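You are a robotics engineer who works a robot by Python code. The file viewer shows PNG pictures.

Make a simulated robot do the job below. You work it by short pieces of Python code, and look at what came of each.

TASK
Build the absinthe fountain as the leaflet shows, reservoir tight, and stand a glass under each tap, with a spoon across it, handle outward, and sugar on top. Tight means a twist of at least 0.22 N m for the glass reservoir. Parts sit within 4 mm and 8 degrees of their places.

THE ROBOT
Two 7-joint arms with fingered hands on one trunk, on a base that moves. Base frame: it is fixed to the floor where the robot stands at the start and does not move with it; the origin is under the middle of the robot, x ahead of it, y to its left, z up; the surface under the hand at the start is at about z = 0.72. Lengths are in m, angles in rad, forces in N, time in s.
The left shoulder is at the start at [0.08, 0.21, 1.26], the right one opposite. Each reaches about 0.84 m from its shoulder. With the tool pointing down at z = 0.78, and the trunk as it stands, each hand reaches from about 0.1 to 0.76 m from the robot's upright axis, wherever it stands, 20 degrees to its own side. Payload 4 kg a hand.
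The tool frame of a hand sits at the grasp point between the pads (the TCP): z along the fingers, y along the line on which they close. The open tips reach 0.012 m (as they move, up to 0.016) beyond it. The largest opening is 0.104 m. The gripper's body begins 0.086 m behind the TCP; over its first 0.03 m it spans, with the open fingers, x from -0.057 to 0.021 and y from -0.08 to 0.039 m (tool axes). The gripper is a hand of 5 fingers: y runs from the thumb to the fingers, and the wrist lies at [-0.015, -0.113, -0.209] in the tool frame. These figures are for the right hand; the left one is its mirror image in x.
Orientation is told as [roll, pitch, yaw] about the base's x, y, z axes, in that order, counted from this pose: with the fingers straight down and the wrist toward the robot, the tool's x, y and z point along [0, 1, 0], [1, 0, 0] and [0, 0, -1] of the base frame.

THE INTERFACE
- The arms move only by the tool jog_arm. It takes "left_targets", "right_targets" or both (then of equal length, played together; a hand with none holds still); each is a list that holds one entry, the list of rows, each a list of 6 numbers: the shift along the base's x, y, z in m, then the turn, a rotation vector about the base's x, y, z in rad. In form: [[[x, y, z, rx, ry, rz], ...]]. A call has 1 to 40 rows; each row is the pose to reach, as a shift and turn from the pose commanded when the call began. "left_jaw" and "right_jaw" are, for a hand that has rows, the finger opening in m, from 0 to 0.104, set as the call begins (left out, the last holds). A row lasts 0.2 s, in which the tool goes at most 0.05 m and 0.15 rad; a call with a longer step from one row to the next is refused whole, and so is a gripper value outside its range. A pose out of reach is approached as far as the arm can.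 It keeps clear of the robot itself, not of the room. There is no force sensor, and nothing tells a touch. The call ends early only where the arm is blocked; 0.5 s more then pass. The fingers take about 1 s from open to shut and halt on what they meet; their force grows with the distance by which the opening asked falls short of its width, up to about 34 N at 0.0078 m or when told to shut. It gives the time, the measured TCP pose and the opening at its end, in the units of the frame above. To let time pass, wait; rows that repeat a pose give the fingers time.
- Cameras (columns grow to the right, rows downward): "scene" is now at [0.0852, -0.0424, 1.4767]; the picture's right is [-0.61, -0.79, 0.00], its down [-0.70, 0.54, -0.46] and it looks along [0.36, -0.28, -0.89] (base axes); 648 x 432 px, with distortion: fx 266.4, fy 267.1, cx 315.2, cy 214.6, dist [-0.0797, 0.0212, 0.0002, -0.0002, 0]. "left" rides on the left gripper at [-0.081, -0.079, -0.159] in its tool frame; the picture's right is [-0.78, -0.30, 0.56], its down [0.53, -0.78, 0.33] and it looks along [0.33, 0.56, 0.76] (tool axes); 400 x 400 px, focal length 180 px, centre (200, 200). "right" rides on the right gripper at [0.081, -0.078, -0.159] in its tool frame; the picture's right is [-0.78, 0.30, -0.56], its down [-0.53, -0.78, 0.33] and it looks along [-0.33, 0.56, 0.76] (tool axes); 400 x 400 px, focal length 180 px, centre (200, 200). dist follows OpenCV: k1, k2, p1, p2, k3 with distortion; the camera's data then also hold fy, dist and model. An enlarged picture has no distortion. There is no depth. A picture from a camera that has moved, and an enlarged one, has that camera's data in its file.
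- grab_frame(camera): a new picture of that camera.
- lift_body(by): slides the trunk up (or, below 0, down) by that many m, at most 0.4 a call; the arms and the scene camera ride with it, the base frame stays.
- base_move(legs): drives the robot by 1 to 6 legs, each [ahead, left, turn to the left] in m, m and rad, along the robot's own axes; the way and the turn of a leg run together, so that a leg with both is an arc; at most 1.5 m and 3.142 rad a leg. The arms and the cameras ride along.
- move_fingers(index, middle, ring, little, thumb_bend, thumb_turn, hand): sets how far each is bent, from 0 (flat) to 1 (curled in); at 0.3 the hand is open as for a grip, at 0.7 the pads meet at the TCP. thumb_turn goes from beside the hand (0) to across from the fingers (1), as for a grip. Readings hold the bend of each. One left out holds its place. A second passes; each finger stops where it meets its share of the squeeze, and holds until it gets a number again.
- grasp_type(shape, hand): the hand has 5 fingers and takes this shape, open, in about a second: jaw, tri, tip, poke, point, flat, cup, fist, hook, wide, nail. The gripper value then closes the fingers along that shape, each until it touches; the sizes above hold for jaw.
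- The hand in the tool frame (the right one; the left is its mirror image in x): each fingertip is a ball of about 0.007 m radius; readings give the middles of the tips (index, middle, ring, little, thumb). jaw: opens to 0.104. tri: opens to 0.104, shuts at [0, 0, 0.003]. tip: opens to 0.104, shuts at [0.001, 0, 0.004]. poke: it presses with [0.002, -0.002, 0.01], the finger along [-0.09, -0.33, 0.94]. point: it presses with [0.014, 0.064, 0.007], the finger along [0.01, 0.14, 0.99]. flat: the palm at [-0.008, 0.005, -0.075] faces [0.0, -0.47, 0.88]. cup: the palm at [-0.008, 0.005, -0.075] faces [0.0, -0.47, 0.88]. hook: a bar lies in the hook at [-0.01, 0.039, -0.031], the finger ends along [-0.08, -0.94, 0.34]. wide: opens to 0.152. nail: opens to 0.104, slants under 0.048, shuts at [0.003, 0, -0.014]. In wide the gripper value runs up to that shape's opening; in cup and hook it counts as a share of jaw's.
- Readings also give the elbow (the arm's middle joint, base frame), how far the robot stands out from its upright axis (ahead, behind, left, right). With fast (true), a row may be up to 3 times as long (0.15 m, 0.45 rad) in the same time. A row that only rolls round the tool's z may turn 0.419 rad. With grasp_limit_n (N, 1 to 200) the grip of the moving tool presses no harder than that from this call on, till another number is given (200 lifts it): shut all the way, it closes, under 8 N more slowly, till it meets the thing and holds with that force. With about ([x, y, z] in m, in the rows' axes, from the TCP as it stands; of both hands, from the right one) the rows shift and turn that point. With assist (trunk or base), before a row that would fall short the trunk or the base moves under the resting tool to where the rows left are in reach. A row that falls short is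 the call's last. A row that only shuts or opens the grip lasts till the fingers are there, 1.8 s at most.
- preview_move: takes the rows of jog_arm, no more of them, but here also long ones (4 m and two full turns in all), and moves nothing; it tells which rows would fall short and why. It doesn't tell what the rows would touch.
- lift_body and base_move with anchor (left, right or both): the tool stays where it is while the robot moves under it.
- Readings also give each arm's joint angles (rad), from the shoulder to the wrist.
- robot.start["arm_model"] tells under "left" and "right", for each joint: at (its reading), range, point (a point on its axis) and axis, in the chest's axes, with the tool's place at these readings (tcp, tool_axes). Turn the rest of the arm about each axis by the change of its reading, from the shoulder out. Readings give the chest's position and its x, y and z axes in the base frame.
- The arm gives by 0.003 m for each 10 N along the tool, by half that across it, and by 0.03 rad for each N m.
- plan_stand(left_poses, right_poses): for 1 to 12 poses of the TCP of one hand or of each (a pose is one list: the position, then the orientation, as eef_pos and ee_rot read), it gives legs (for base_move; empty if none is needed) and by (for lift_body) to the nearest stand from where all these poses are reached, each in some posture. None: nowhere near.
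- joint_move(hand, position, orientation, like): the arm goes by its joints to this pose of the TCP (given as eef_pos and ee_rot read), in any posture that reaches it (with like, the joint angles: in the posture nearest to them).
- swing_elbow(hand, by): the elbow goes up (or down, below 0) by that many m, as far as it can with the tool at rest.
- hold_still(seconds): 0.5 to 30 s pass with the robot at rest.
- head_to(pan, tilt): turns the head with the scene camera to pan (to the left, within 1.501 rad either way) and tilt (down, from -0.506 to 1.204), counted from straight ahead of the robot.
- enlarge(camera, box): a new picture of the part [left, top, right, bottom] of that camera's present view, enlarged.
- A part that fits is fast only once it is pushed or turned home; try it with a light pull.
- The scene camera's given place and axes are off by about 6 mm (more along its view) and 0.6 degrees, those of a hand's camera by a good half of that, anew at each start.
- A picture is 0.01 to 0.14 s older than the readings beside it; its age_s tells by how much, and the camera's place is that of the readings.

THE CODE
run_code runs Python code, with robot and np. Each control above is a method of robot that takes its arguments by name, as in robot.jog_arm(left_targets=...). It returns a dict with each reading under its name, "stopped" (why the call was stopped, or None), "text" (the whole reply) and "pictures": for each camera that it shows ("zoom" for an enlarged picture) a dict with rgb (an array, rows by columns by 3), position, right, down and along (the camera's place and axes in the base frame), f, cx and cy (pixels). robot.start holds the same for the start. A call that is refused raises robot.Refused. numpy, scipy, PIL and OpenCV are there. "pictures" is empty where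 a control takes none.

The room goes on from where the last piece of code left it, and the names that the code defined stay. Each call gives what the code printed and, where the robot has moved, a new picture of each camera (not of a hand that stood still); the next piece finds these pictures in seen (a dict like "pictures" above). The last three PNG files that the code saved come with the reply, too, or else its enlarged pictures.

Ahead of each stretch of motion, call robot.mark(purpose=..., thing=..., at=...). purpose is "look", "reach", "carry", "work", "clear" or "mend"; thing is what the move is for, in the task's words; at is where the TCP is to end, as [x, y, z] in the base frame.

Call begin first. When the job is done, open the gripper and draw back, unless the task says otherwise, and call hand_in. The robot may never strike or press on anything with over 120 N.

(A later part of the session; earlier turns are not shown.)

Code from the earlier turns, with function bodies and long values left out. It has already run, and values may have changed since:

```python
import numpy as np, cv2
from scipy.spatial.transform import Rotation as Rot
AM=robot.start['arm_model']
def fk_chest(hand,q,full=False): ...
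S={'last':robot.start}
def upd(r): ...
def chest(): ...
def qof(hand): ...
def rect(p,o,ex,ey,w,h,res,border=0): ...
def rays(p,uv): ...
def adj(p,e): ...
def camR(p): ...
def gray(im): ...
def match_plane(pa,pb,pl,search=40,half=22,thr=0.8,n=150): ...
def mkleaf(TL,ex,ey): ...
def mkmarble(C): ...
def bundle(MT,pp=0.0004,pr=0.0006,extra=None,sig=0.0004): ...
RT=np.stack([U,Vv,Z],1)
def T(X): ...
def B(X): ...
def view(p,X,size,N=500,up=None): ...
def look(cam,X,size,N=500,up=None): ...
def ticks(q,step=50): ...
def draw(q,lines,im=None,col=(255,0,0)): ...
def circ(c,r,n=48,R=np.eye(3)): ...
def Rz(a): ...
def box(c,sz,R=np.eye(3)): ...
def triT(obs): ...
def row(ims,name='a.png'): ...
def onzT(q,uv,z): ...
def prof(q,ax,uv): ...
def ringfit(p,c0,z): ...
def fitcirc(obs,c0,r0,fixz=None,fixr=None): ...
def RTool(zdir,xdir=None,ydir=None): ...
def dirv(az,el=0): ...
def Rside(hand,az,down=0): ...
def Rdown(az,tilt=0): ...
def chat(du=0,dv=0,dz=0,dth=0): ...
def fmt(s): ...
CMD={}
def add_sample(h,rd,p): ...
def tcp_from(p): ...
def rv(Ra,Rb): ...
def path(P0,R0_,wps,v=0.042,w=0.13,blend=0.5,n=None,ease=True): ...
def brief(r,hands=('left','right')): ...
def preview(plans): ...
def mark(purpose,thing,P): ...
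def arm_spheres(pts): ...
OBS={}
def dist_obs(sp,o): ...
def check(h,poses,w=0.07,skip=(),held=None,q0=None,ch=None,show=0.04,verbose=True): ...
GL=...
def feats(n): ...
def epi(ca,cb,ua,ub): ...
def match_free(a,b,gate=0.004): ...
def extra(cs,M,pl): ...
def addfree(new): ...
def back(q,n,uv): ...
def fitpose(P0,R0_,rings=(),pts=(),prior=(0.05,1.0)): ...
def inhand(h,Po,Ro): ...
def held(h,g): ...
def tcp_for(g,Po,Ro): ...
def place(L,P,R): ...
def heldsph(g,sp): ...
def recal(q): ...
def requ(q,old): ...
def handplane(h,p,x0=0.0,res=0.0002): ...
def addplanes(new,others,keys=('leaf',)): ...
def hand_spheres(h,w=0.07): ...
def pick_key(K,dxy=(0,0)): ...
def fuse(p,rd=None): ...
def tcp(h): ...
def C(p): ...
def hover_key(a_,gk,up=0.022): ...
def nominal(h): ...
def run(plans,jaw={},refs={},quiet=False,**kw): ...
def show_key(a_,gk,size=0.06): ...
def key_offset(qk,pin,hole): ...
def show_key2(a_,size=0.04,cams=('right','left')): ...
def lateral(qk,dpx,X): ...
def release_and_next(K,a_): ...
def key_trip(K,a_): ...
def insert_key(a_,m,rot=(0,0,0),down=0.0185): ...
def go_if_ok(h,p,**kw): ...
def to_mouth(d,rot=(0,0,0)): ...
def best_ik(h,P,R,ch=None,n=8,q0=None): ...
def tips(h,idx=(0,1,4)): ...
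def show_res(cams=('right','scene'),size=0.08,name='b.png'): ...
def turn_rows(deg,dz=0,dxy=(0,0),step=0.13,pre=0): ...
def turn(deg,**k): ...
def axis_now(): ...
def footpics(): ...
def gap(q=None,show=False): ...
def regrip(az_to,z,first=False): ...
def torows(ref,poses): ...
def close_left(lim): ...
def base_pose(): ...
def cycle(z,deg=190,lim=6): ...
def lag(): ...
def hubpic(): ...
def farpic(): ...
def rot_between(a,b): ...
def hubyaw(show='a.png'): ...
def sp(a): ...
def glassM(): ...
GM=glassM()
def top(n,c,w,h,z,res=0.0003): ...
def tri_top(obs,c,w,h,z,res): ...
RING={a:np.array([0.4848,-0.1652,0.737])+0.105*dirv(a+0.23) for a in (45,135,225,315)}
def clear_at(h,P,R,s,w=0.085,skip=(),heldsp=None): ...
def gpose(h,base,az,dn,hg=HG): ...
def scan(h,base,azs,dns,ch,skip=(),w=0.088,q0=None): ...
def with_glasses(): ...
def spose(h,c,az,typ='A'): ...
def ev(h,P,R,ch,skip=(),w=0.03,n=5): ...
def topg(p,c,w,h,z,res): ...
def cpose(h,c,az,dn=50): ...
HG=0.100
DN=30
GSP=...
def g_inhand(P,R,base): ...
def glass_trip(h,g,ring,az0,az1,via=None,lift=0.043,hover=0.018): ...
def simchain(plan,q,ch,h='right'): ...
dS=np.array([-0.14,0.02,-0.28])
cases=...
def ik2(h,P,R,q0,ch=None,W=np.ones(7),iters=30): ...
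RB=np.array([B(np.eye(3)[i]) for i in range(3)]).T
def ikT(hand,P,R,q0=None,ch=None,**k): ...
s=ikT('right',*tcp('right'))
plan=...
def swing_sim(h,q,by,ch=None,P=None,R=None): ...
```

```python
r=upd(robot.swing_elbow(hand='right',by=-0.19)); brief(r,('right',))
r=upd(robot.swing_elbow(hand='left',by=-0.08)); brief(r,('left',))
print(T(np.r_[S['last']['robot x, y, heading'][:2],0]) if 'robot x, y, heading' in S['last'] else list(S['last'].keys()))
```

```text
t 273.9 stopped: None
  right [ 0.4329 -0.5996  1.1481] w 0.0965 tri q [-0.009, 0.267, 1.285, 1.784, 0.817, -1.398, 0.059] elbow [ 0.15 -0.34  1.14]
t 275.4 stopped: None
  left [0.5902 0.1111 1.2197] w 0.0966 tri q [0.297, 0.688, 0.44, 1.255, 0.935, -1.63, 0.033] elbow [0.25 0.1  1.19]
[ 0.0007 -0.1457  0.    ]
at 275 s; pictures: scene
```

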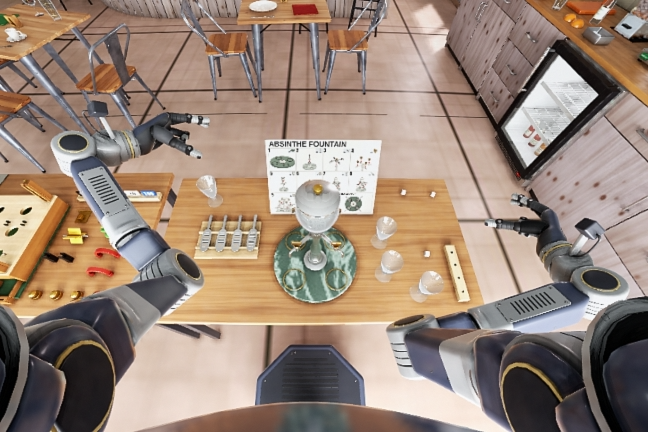

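```python
r=upd(robot.base_move(legs=[[-0.14,0.02,0]])); brief(r)
print(T(np.r_[r['robot x, y, heading'][:2],0]),r['robot x, y, heading'])
PL,RL=tcp('left'); PR,RR=tcp('right'); d=np.array([0,0,-0.28]); ch=chat(*d)
check('left',[(PL+d,RL)],ch=ch,show=0.12); check('right',[(PR+d,RR)],ch=ch,w=0.095,show=0.12)
```

```text
t 277.4 stopped: None
  left [0.4494 0.1302 1.2204] w 0.0966 tri q [0.293, 0.689, 0.443, 1.253, 0.934, -1.628, 0.031] elbow [0.11 0.12 1.19]
  right [ 0.2926 -0.58    1.1489] w 0.0965 tri q [-0.01, 0.269, 1.286, 1.782, 0.815, -1.398, 0.058] elbow [ 0.02 -0.32  1.14]
[-0.141  -0.1272  0.    ] [-0.1812, -0.0568, -0.435]
left 1 rows; ik err 0.000 max dq 0.01 marg 0.38 | end q=[ 0.29  0.69  0.44  1.25  0.93 -1.62  0.03] ep=0.000 er=0.00 marg=0.38 elbow=[0.11 0.13 0.91] wrist=[0.32 0.32 1.02]
   near: []
right 1 rows; ik err 0.000 max dq 0.02 marg 0.60 | end q=[ 0.01  0.28  1.28  1.77  0.8  -1.4   0.05] ep=0.000 er=0.00 marg=0.60 elbow=[ 0.02 -0.32  0.86] wrist=[ 0.07 -0.6   0.96]
   near: ['g3/hand 56mm r0 s0']
at 277 s; pictures: scene, right, left
```

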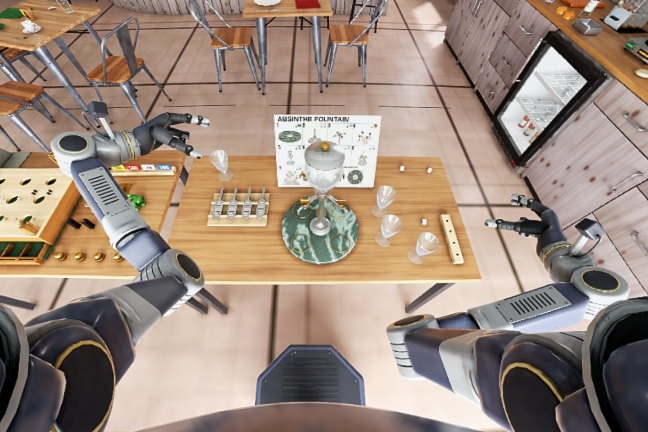

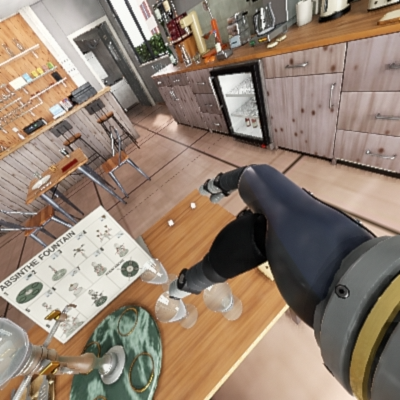

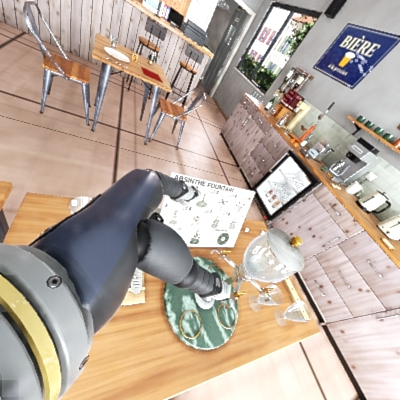

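```python
r=upd(robot.lift_body(by=-0.28)); brief(r)
CMD['left']=tcp('left'); CMD['right']=tcp('right')
g=GL['g3']; X=np.array([g[0],g[1],0.785])
qa=look('right',X,0.17,600); qb=look('scene',X,0.17,600)
L=place(GM,np.array([g[0],g[1],0.7195]),np.eye(3))
row([draw(qa,L),draw(qb,L)],'a.png')
for cam in ('scene','left','right'):
    for a in RING:
        try:
            q=look(cam,RING[a],0.13,500); print(cam,a,np.round(ringfit(q,RING[a],0.738)*1e3-np.r_[RING[a][:2]*1e3,0],1))
        except Exception as e: print(cam,a,'-')
```

```text
t 281.2 stopped: None
  left [0.4493 0.1314 0.9408] w 0.0966 tri q [0.297, 0.688, 0.44, 1.251, 0.937, -1.627, 0.03] elbow [0.11 0.12 0.91]
  right [ 0.2937 -0.5796  0.8699] w 0.0965 tri q [-0.009, 0.267, 1.286, 1.778, 0.819, -1.395, 0.054] elbow [ 0.01 -0.32  0.86]
scene 45 [ 0.1  0.  37.5]
scene 135 [-0.2  0.1 37.4]
scene 225 [-0.3 -0.3 37.5]
scene 315 [-0.  -0.2 37.6]
left 45 [ 0.6 -0.4 37.5]
left 135 [ 0.2 -0.5 37.4]
left 225 [ 0.1 -1.5 37.6]
left 315 [ 0.7 -1.3 37.8]
right 45 [-7.6 32.2 71.1]
right 135 [ 0.  0. 37.]
right 225 [ 0.4 -0.2 37.6]
right 315 [ 1.1 -0.3 37.6]
at 281 s; pictures: scene, right, left, a.png
```

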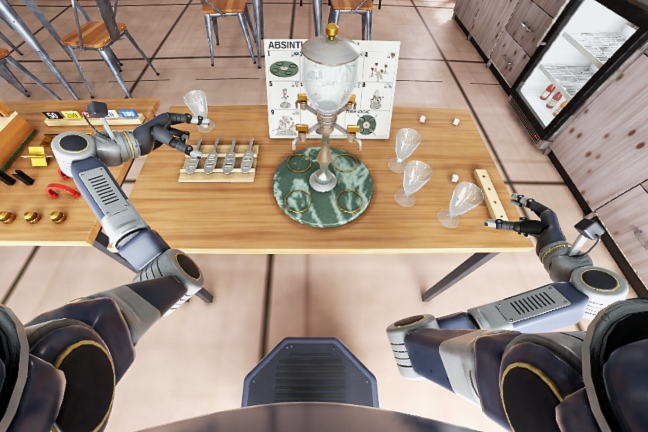

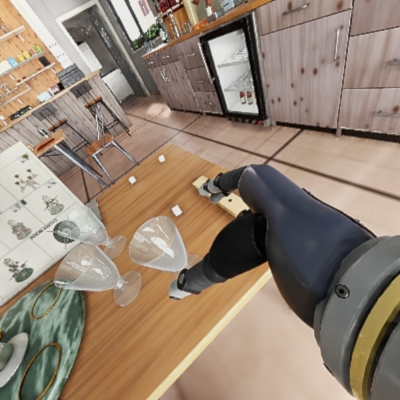

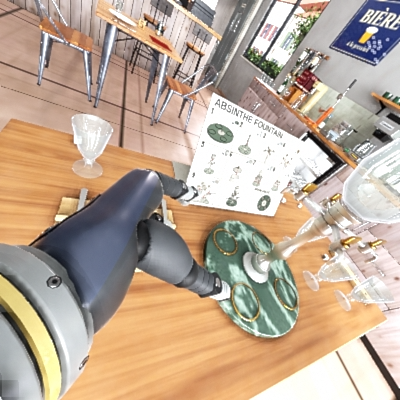

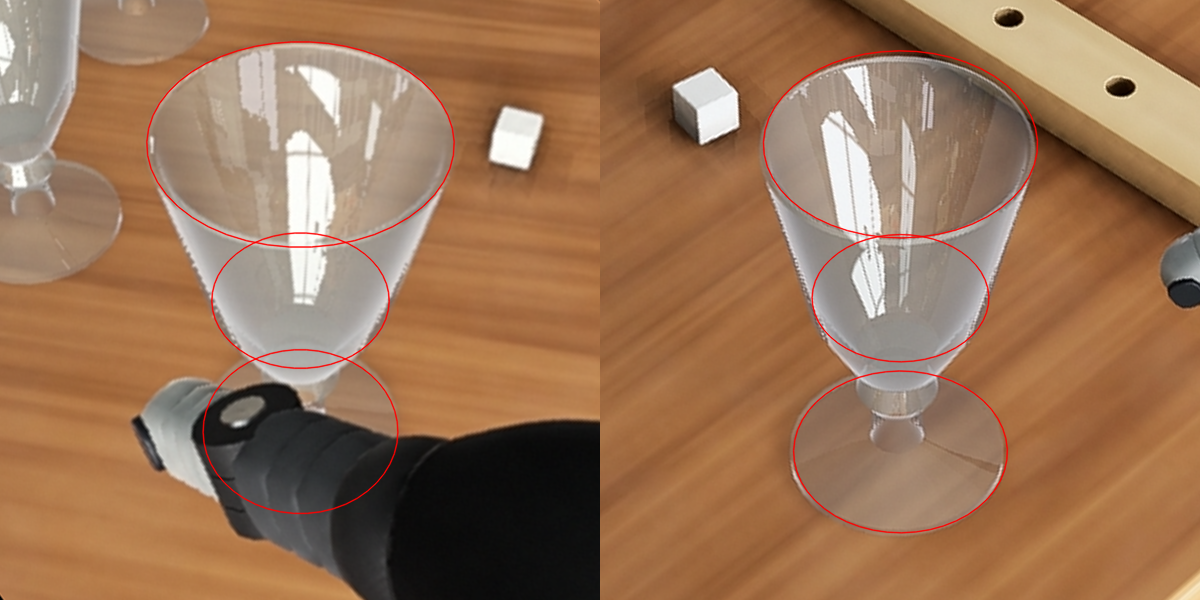

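```python
GL['g3']=GL['g3']+[-0.0003,0.0004]
def glass_view(h,base,R=np.eye(3),cams=None,size=0.19,extra=[],name='a.png',N=600):
    base=np.array(base,float); X=base+[0,0,0.065]; L=place(GM,base,R)+extra; qs=[]
    for cam in cams or (h,'scene'): qs.append(look(cam,X,size,N))
    row([draw(q,L) for q in qs],name); return qs
Pg,Rg=gpose('right',GL['g3'],35,DN,HG)
P,R=tcp('right'); p=path(P,R,[(Pg,Rg)],v=0.028)
check('right',p,w=0.096,skip=('g3',))
r=go_if_ok('right',p)
qs=glass_view('right',[*GL['g3'],0.7195],extra=tips('right'))
```

```text
right 6 rows; ik err 0.000 max dq 0.10 marg 0.64 | end q=[-0.34  0.17  1.29  1.65  0.81 -1.    0.12] ep=0.000 er=0.00 marg=0.92 elbow=[-0.02 -0.3   0.86] wrist=[ 0.14 -0.55  0.91]
   near: []
t 283.0 right [ 0.3609 -0.5318  0.8203] w 0.0965 err mm [ 0.9  2.4 -1. ] deg [ 0.1 -0.1 -0.2] q [-0.36  0.13  1.27  1.66  0.83 -0.97  0.16]
at 283 s; pictures: scene, right, a.png
```

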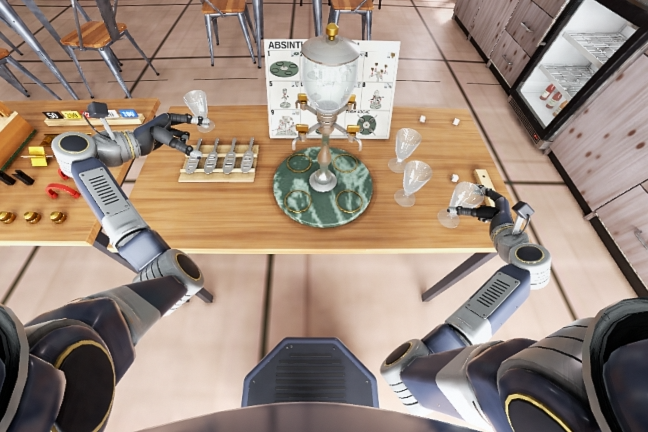

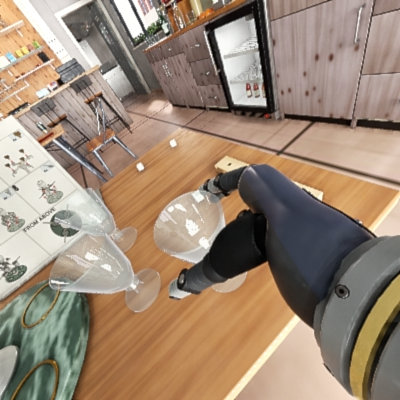

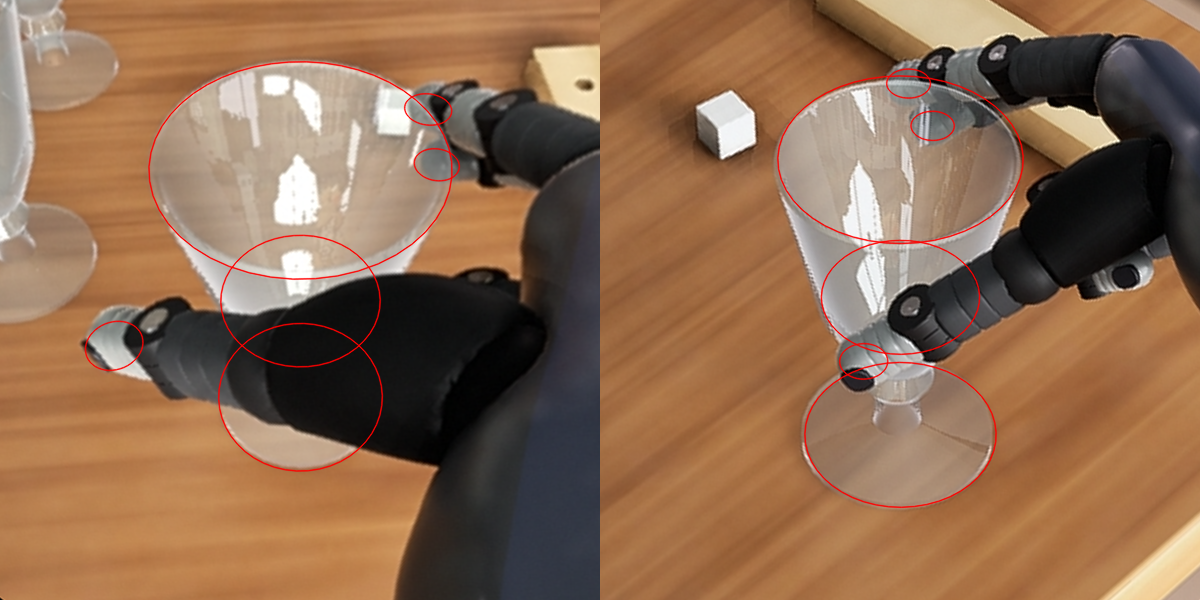

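```python
def close(h,f): 
    r=run({h:[CMD[h]]},jaw={h:0.0},refs={h:CMD[h]},grasp_limit_n=f); print(np.array(r[h+'_fingertips'])[[0,1,4]]); return r
r=close('right',7.5)
qs=glass_view('right',[*GL['g3'],0.7195],extra=tips('right'))
```

```text
t 284.9 right [ 0.3609 -0.5318  0.8191] w 0.0568 err mm [ 0.8  2.4 -2.1] deg [ 0.1  0.  -0.2] q [-0.36  0.13  1.27  1.66  0.83 -0.96  0.16]
[[ 0.0083  0.0371  0.0041]
 [-0.0086  0.0357  0.0049]
 [ 0.0001 -0.0356  0.0023]]
at 285 s; pictures: scene, right, a.png
```

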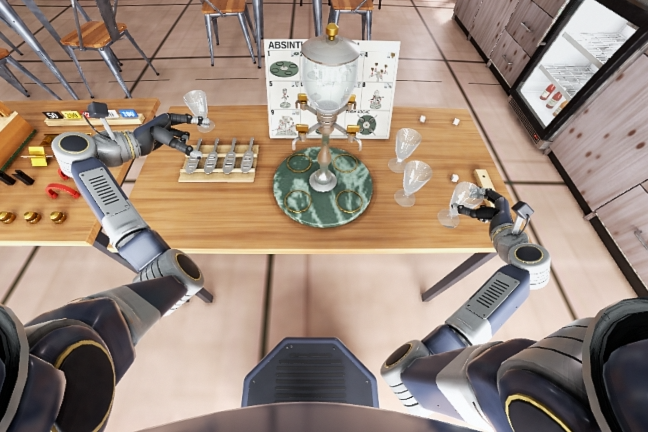

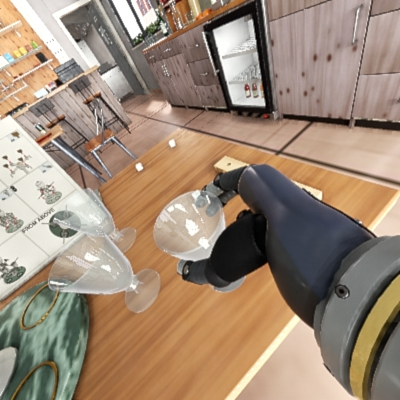

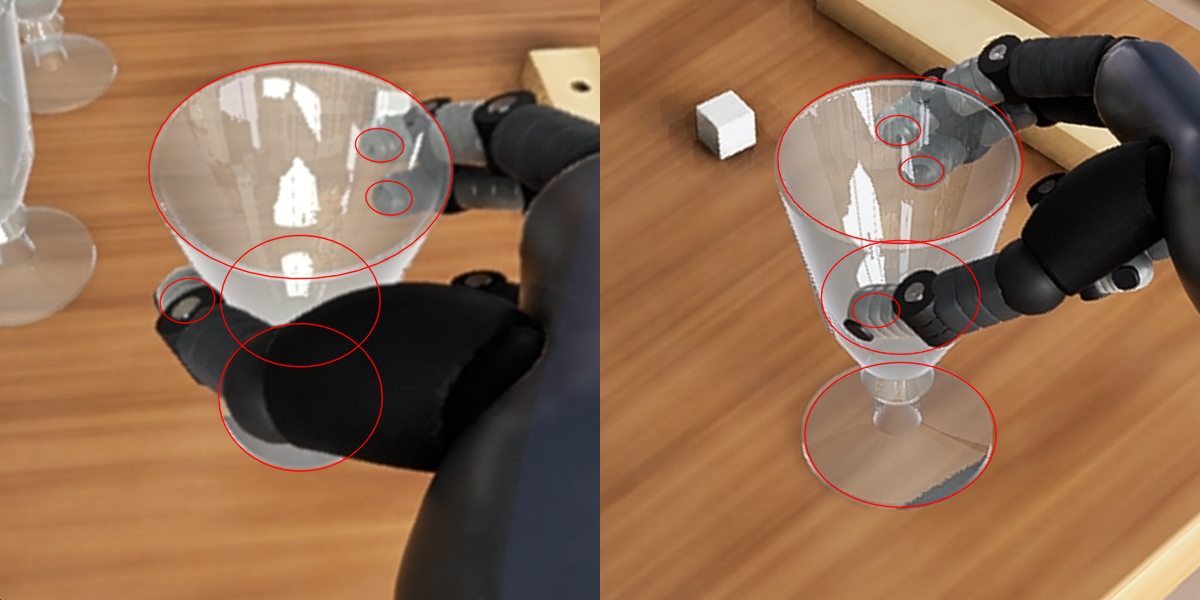

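```python
gG=inhand('right',np.array([*GL['g3'],0.7195]),np.eye(3)); print(gG[0])
OBS.pop('g3')
def carry_path(h,g,ring,daz,via=(),hover=0.014,zc=0.762,v=0.032):
    P,R=tcp(h); Po,Ro=held(h,g)
    Rt=Rz(daz)@R if True else None
    Rt_o=Rz(daz)
    Pt,Rt=tcp_for(g,ring+[0,0,hover],Rt_o)
    dzc=P[2]-Po[2]+zc
    wps=[(P+[0,0,0.035],R)]+[(np.array([x[0],x[1],dzc]),None) for x in via]+[(np.array([Pt[0],Pt[1],max(dzc,Pt[2]+0.006)]),Rt),(Pt,Rt)]
    return path(P,R,wps,v=v)
print(Rz(90).round(2))
pc=carry_path('right',gG,RING[135],0,via=[(0.32,-0.42),(0.345,-0.2)])
print(np.round([x[0] for x in pc],3))
check('right',pc,w=0.06,held=heldsph(gG,GSP),skip=('table',))
preview({'right':pc})
```

```text
[-0.0859  0.0017  0.0506]
[[-0.45 -0.89  0.  ]
 [ 0.89 -0.45  0.  ]
 [ 0.    0.    1.  ]]
[[ 0.361 -0.532  0.826]
 [ 0.359 -0.527  0.843]
 [ 0.352 -0.508  0.855]
 [ 0.342 -0.481  0.858]
 [ 0.332 -0.452  0.859]
 [ 0.325 -0.423  0.861]
 [ 0.323 -0.394  0.862]
 [ 0.326 -0.364  0.862]
 [ 0.33  -0.333  0.862]
 [ 0.333 -0.303  0.862]
 [ 0.337 -0.273  0.862]
 [ 0.34  -0.243  0.862]
 [ 0.345 -0.213  0.862]
 [ 0.355 -0.185  0.862]
 [ 0.369 -0.158  0.862]
 [ 0.384 -0.132  0.862]
 [ 0.399 -0.107  0.86 ]
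 [ 0.408 -0.091  0.857]
 [ 0.409 -0.091  0.851]]
right 19 rows; ik err 0.000 max dq 0.27 marg 0.46 | end q=[-0.38  0.27 -0.46  1.55 -0.86 -1.13  2.32] ep=0.000 er=0.00 marg=0.68 elbow=[-0.   -0.32  0.86] wrist=[ 0.19 -0.11  0.94]
   near: ['marble/held 9mm r18 s13', 'dome/held 32mm r16 s24']
19 rows: every row is in reach
right fingertips at the last pose, as now bent (base frame): [[0.346, -0.289, 0.856], [0.337, -0.289, 0.842], [0.27, -0.258, 0.858], [0.259, -0.259, 0.852], [0.328, -0.218, 0.85]]
at 285 s; pictures: scene
```

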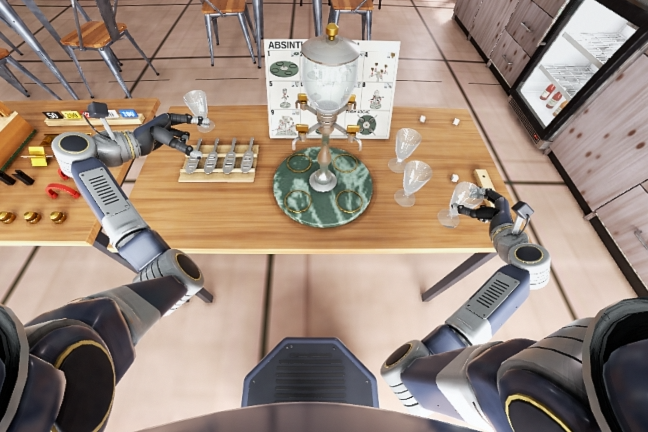

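```python
def Rzd(a): return Rz(np.radians(a))
def carry_path(h,g,ring,daz,via=(),hover=0.014,zc=0.762,v=0.032):
    P,R=tcp(h); Po,Ro=held(h,g)
    Pt,Rt=tcp_for(g,ring+[0,0,hover],Rzd(daz))
    dzc=P[2]-Po[2]+zc
    wps=[(P+[0,0,0.035],R)]+[(np.array([x[0],x[1],dzc]),None) for x in via]+[(np.array([Pt[0],Pt[1],max(dzc,Pt[2]+0.006)]),Rt),(Pt,Rt)]
    return path(P,R,wps,v=v)
mark('carry','glass',pc[-1][0]-[0,0,0.014])
r=run({'right':pc[:3]})
print(np.array(r['right_fingertips'])[[0,1,4]])
Po,Ro=held('right',gG); qs=glass_view('right',Po,Ro,extra=tips('right'))
```

```text
t 286.0 right [ 0.3514 -0.5096  0.8577] w 0.0557 err mm [-0.9 -1.3  2.8] deg [-0.  0. -0.] q [-0.51  0.03  1.3   1.83  0.77 -0.96  0.39]
[[ 0.009   0.0353  0.0043]
 [-0.0088  0.0343  0.0044]
 [-0.0009 -0.0362  0.003 ]]
at 286 s; pictures: scene, right, a.png
```

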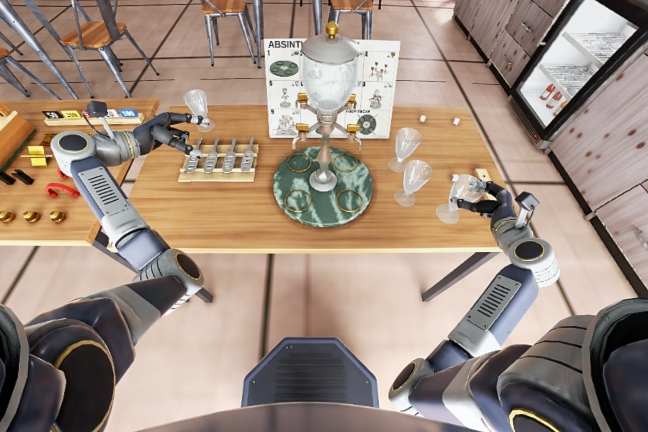

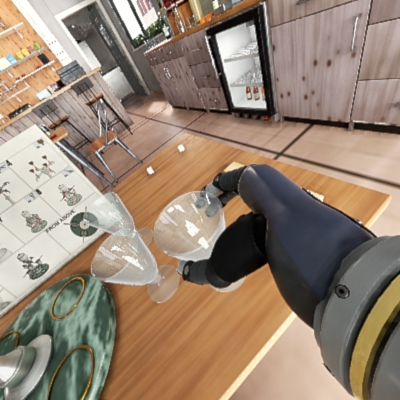

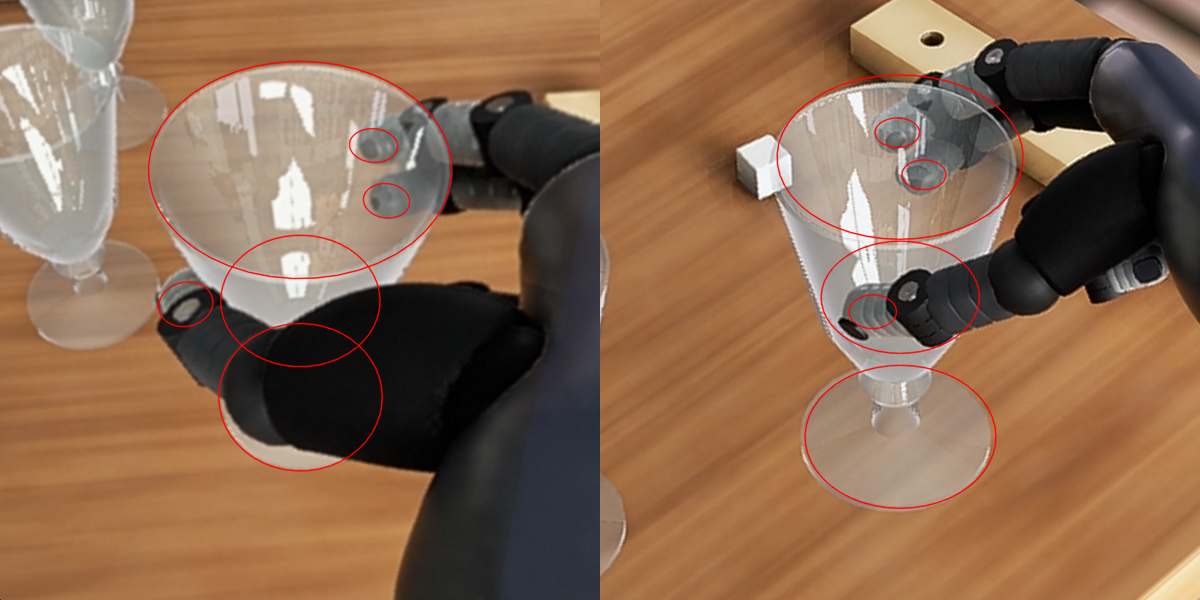

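```python
r=run({'right':pc[3:]})
Po,Ro=held('right',gG); print(Po-RING[135])
def foot_view(h,a,cams,Po,Ro,size=0.11,N=600):
    X=RING[a]+[0,0,0.008]; L=place([GM[1]],Po,Ro)+[circ(RING[a]+[0,0,0.001],0.0374)]
    qs=[look(c,X,size,N) for c in cams]; row([draw(q,L) for q in qs],'a.png'); row([q['rgb'] for q in qs],'b.png'); return qs
qs=foot_view('right',135,('scene','left'),Po,Ro)
qg=glass_view('right',Po,Ro,cams=('scene','left','right'),name='c.png')
```

```text
t 290.2 right [ 0.4079 -0.0927  0.8488] w 0.055 err mm [-0.7 -2.1 -1.9] deg [-0.3 -0.   0.3] q [-0.33  0.26 -0.52  1.57 -0.85 -1.13  2.32]
[-0.0006 -0.0026  0.0122]
at 290 s; pictures: scene, right, a.png, b.png, c.png
```

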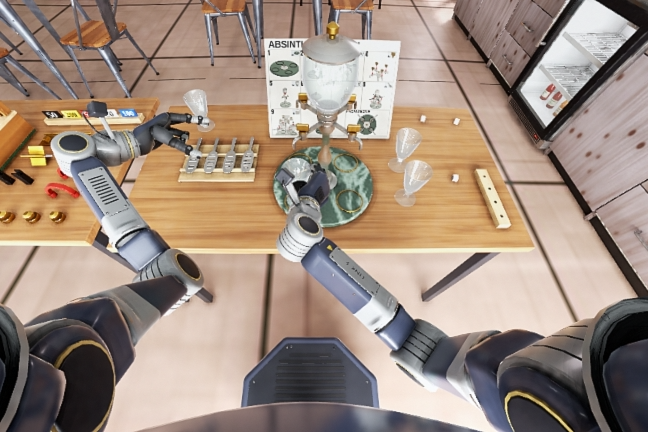

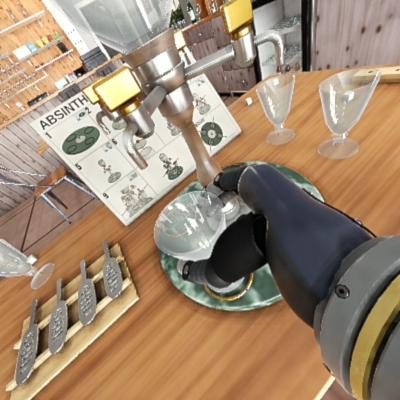

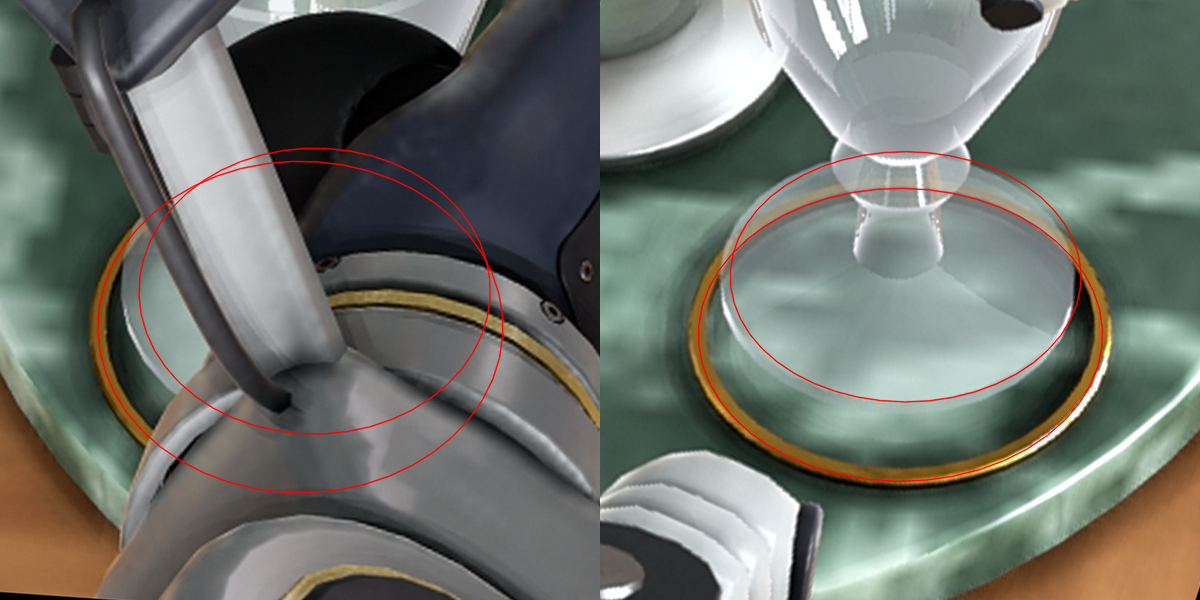

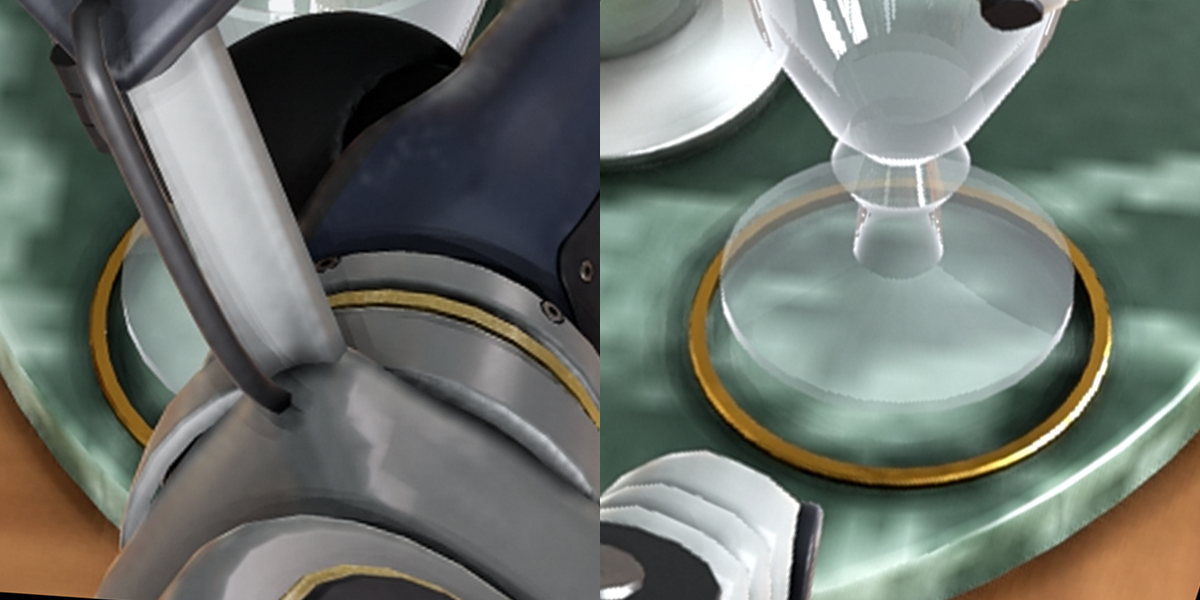

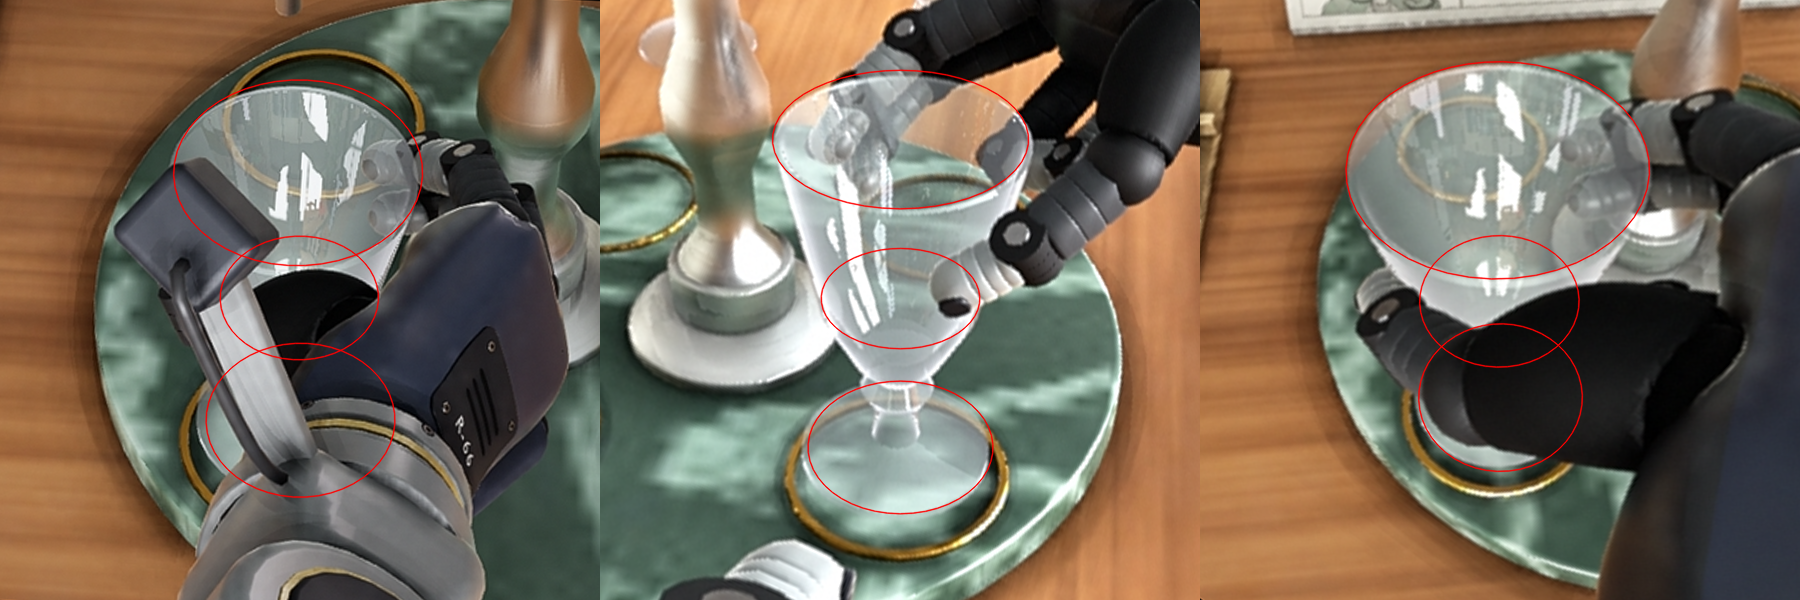

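```python
m=lateral(qs,[2,3],RING[135])
def lower(h,dz,m=(0,0),steps=(0.45,0.8,1.0)):
    Pc,Rc=CMD[h]
    return run({h:[(Pc+np.array([m[0],m[1],-dz*s]),Rc) for s in steps]},refs={h:CMD[h]})
r=lower('right',0.0127,np.clip(m,-0.001,0.001))
Po,Ro=held('right',gG); print(Po-RING[135])
qs=foot_view('right',135,('scene','left'),Po,Ro)
```

```text
lateral mm [-0.5034 -0.4147] cond 1.1
t 291.1 right [ 0.4072 -0.0916  0.8366] w 0.055 err mm [-0.9 -0.6 -1.3] deg [-0.2 -0.1  0.3] q [-0.33  0.25 -0.52  1.54 -0.87 -1.11  2.36]
[-0.0011 -0.0014 -0.    ]
at 291 s; pictures: scene, right, a.png, b.png
```

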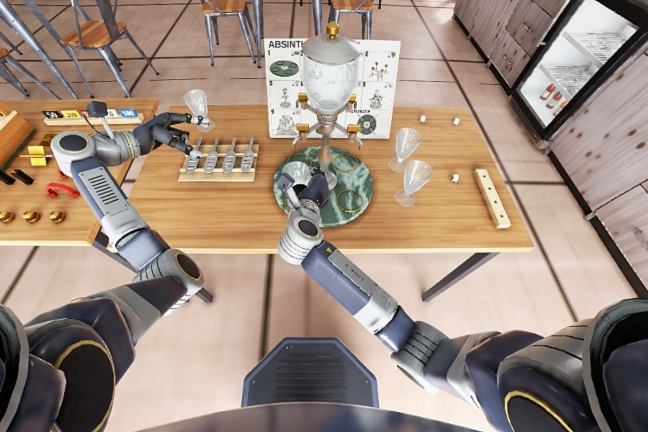

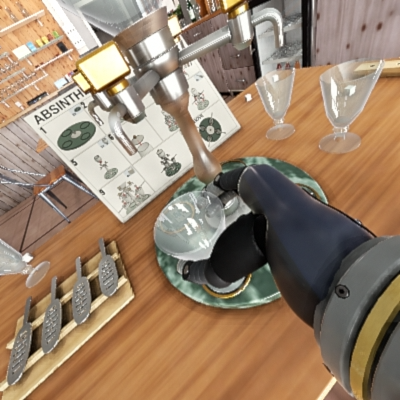

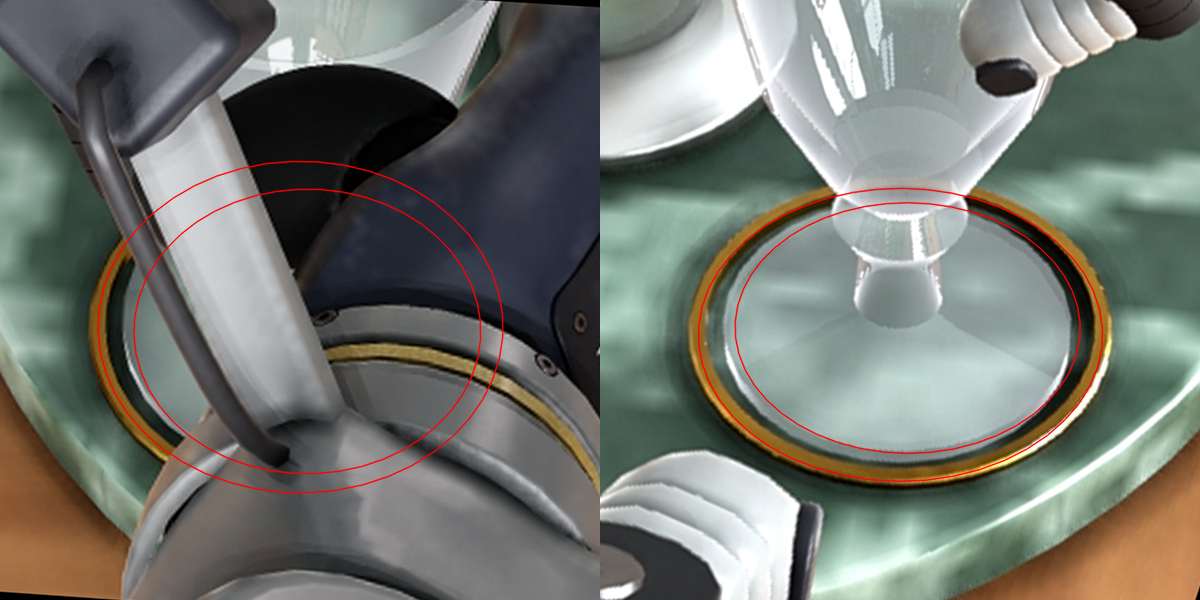

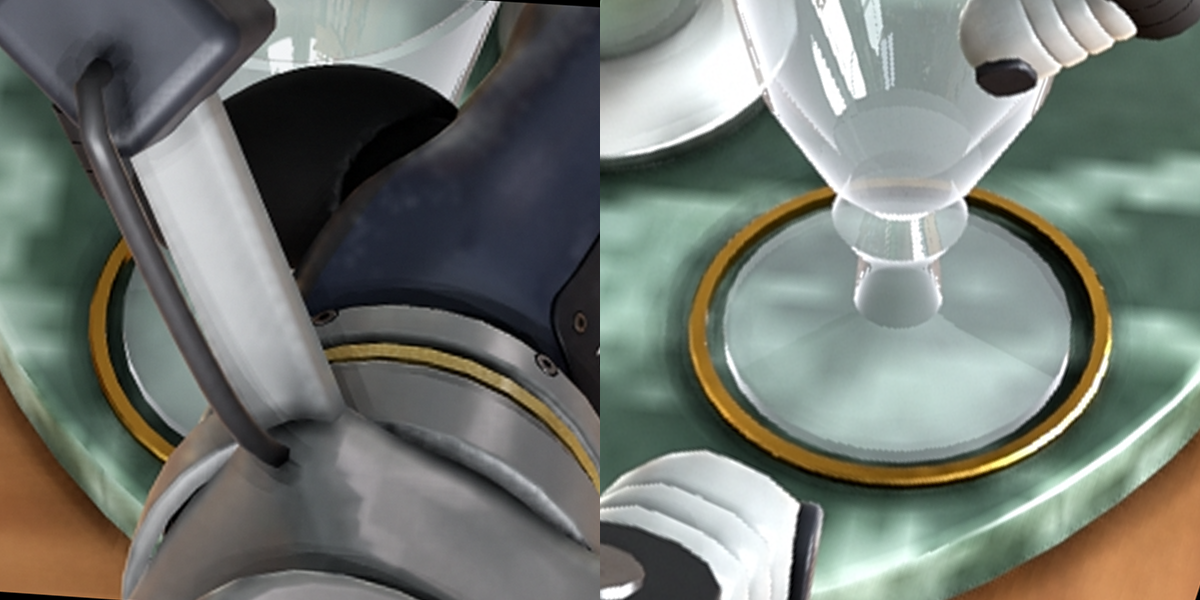

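```python
def opn(h,w):
    return run({h:[CMD[h]]},jaw={h:w},refs={h:CMD[h]})
mark('clear','glass',CMD['right'][0]-0.07*CMD['right'][1][:,2])
r=opn('right',0.094)
OBS['G135']=('cyl',RING[135][:2].copy(),0.037,0.737,0.864)
qs=foot_view('right',135,('scene','left'),RING[135],np.eye(3))
qs=glass_view('right',[*GL['g1'],0.7195],cams=('scene','right','left'),name='a.png',size=0.17)
P,R=tcp('right')
Pg,Rg=gpose('right',GL['g1'],55,DN,HG); Pp=Pg-0.075*Rg[:,2]
pn=path(P,R,[(P-0.075*R[:,2],R),(np.array([0.305,-0.30,0.89]),None),(np.array([0.345,-0.47,0.885]),Rg),(Pp,Rg)],v=0.04)
check('right',pn,w=0.096); preview({'right':pn})
```

```text
t 292.8 right [ 0.4079 -0.0923  0.8354] w 0.0929 err mm [-0.2 -1.3 -2.5] deg [-0.2 -0.1  0.3] q [-0.33  0.24 -0.52  1.54 -0.87 -1.1   2.36]
right 15 rows; ik err 0.000 max dq 0.44 marg 0.34 | end q=[-0.06  0.39  1.    1.58  0.76 -1.36  0.  ] ep=0.000 er=0.00 marg=0.65 elbow=[ 0.04 -0.31  0.87] wrist=[ 0.19 -0.56  0.95]
   near: ['G135/hand 10mm r0 s0', 'column/hand 27mm r0 s0']
15 rows: every row is in reach
right fingertips at the last pose, as now bent (base frame): [[0.199, -0.634, 0.864], [0.191, -0.638, 0.849], [0.109, -0.616, 0.865], [0.099, -0.619, 0.859], [0.14, -0.542, 0.858]]
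at 293 s; pictures: scene, right, b.png, a.png
```

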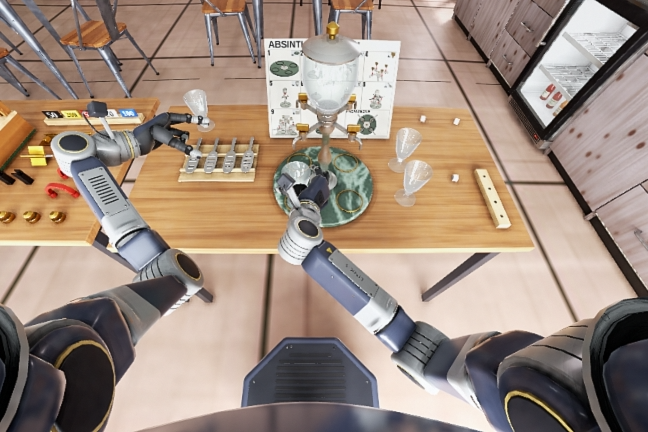

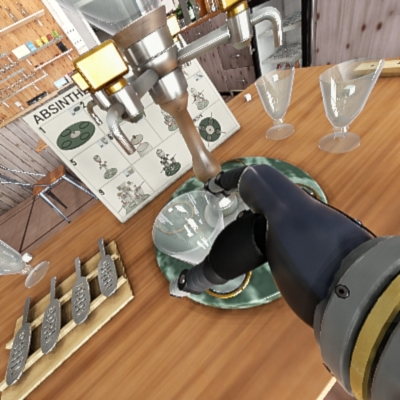

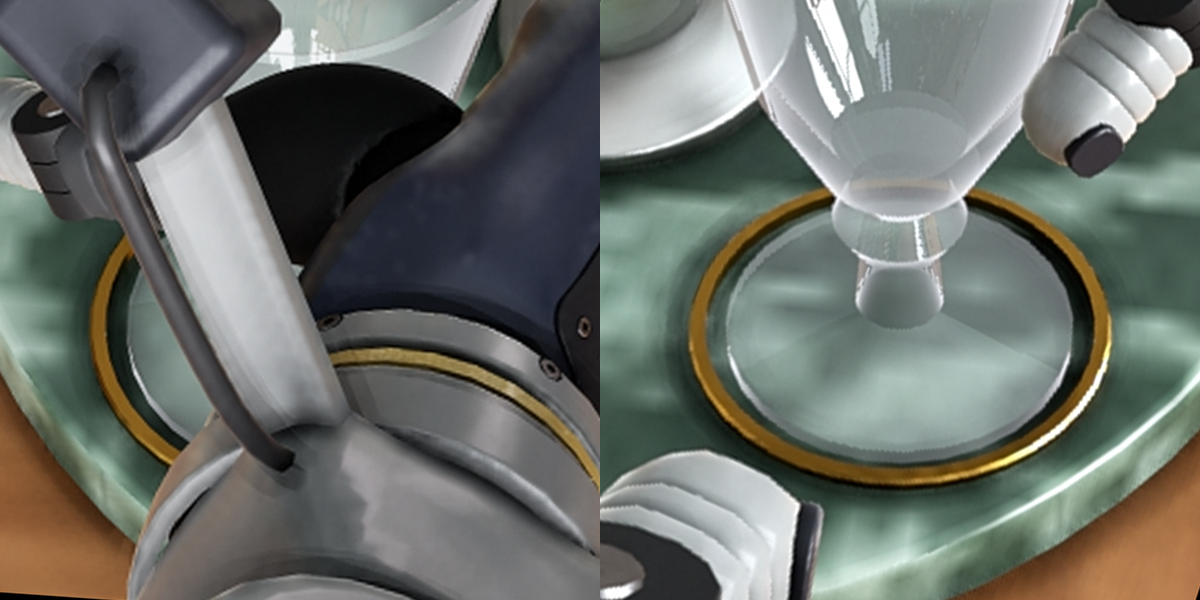

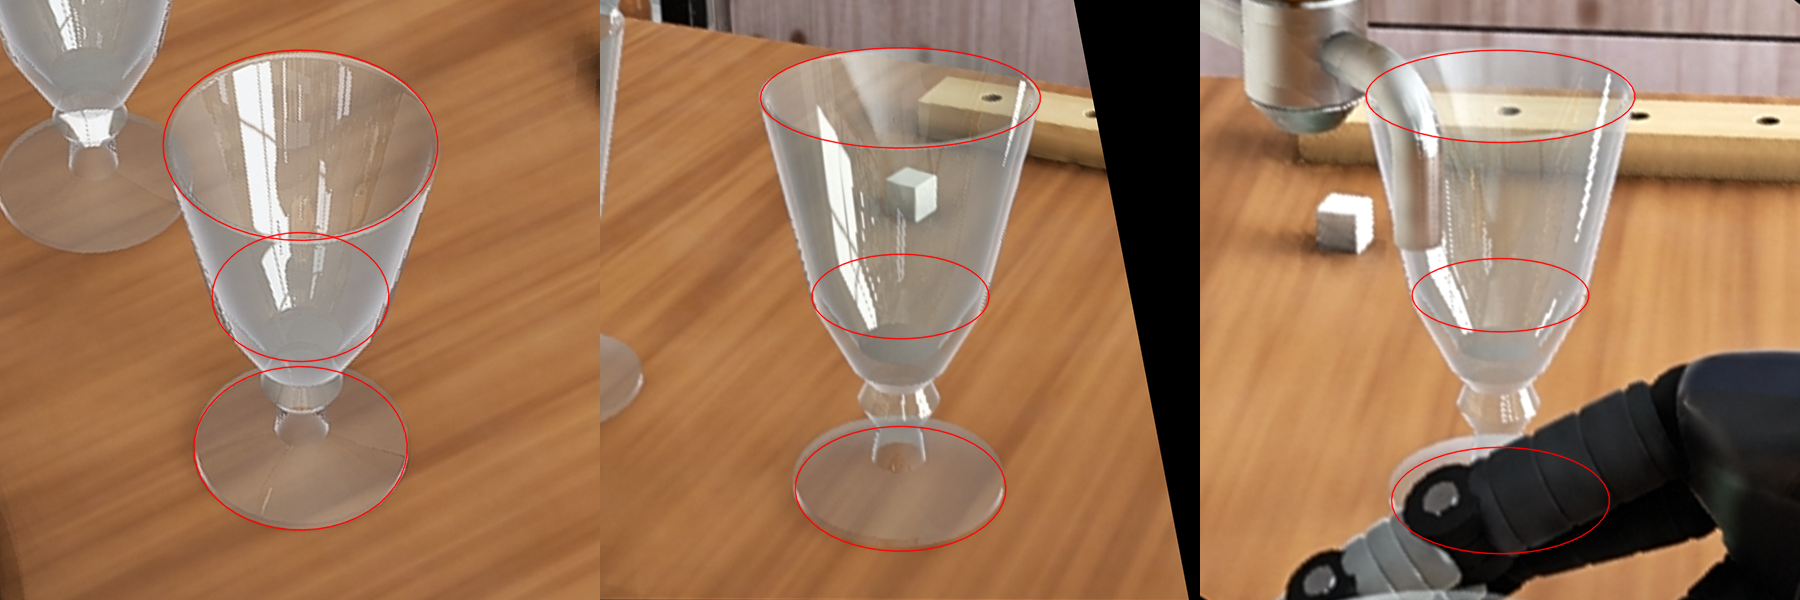

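```python
def rows_clear(h,poses,keys,w=0.096,heldsp=None):
    hs=hand_spheres(h,w)
    if heldsp is not None: hs=np.vstack([hs,heldsp])
    for k in keys:
        print(k,[int(1e3*dist_obs(np.c_[P+hs[:,:3]@R.T,hs[:,3]],OBS[k]).min()) for P,R in poses])
pn=path(P,R,[(P-0.09*R[:,2],R),(np.array([0.30,-0.30,0.89]),None),(np.array([0.34,-0.47,0.885]),Rg),(Pp,Rg),(Pg,Rg)],v=0.034)
rows_clear('right',pn,['G135','g1','g2','column','spout225'])
check('right',pn,w=0.096); preview({'right':pn})
```

```text
G135 [9, 14, 33, 52, 70, 93, 119, 148, 175, 201, 229, 258, 288, 306, 307, 293, 270, 251, 245]
g1 [204, 194, 185, 172, 151, 129, 109, 93, 76, 58, 45, 42, 49, 53, 45, 30, 15, 9, 3]
g2 [250, 250, 251, 246, 234, 221, 210, 203, 194, 180, 168, 159, 155, 145, 124, 95, 68, 49, 44]
column [27, 38, 60, 80, 101, 125, 152, 180, 205, 219, 236, 256, 279, 290, 284, 263, 237, 216, 209]
spout225 [95, 83, 67, 59, 56, 62, 78, 101, 125, 144, 156, 175, 197, 212, 212, 201, 188, 180, 177]
right 19 rows; ik err 0.000 max dq 0.40 marg 0.32 | end q=[-0.32  0.38  1.12  1.49  0.73 -1.14 -0.02] ep=0.000 er=0.00 marg=0.87 elbow=[ 0.03 -0.29  0.87] wrist=[ 0.23 -0.51  0.91]
   near: ['g1/hand 3mm r18 s10', 'G135/hand 9mm r0 s10', 'column/hand 27mm r0 s0']
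19 rows: every row is in reach
right fingertips at the last pose, as now bent (base frame): [[0.255, -0.601, 0.827], [0.247, -0.605, 0.812], [0.165, -0.584, 0.828], [0.155, -0.586, 0.821], [0.196, -0.509, 0.82]]
at 293 s; pictures: scene
```

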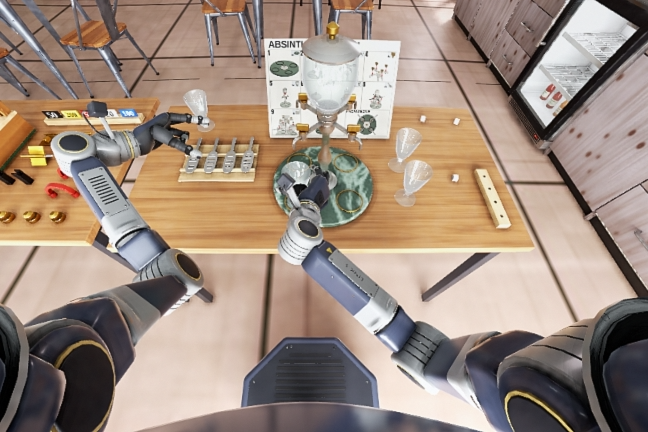

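```python
mark('reach','glass',Pg)
r=run({'right':pn},jaw={'right':0.098})
qs=glass_view('right',[*GL['g1'],0.7195],extra=tips('right'))
```

```text
t 297.1 right [ 0.4343 -0.415   0.8225] w 0.0965 err mm [1.  0.9 1.3] deg [ 0.1 -0.1 -0.1] q [-0.32  0.35  1.09  1.51  0.75 -1.12  0.  ]
at 297 s; pictures: scene, right, a.png
```

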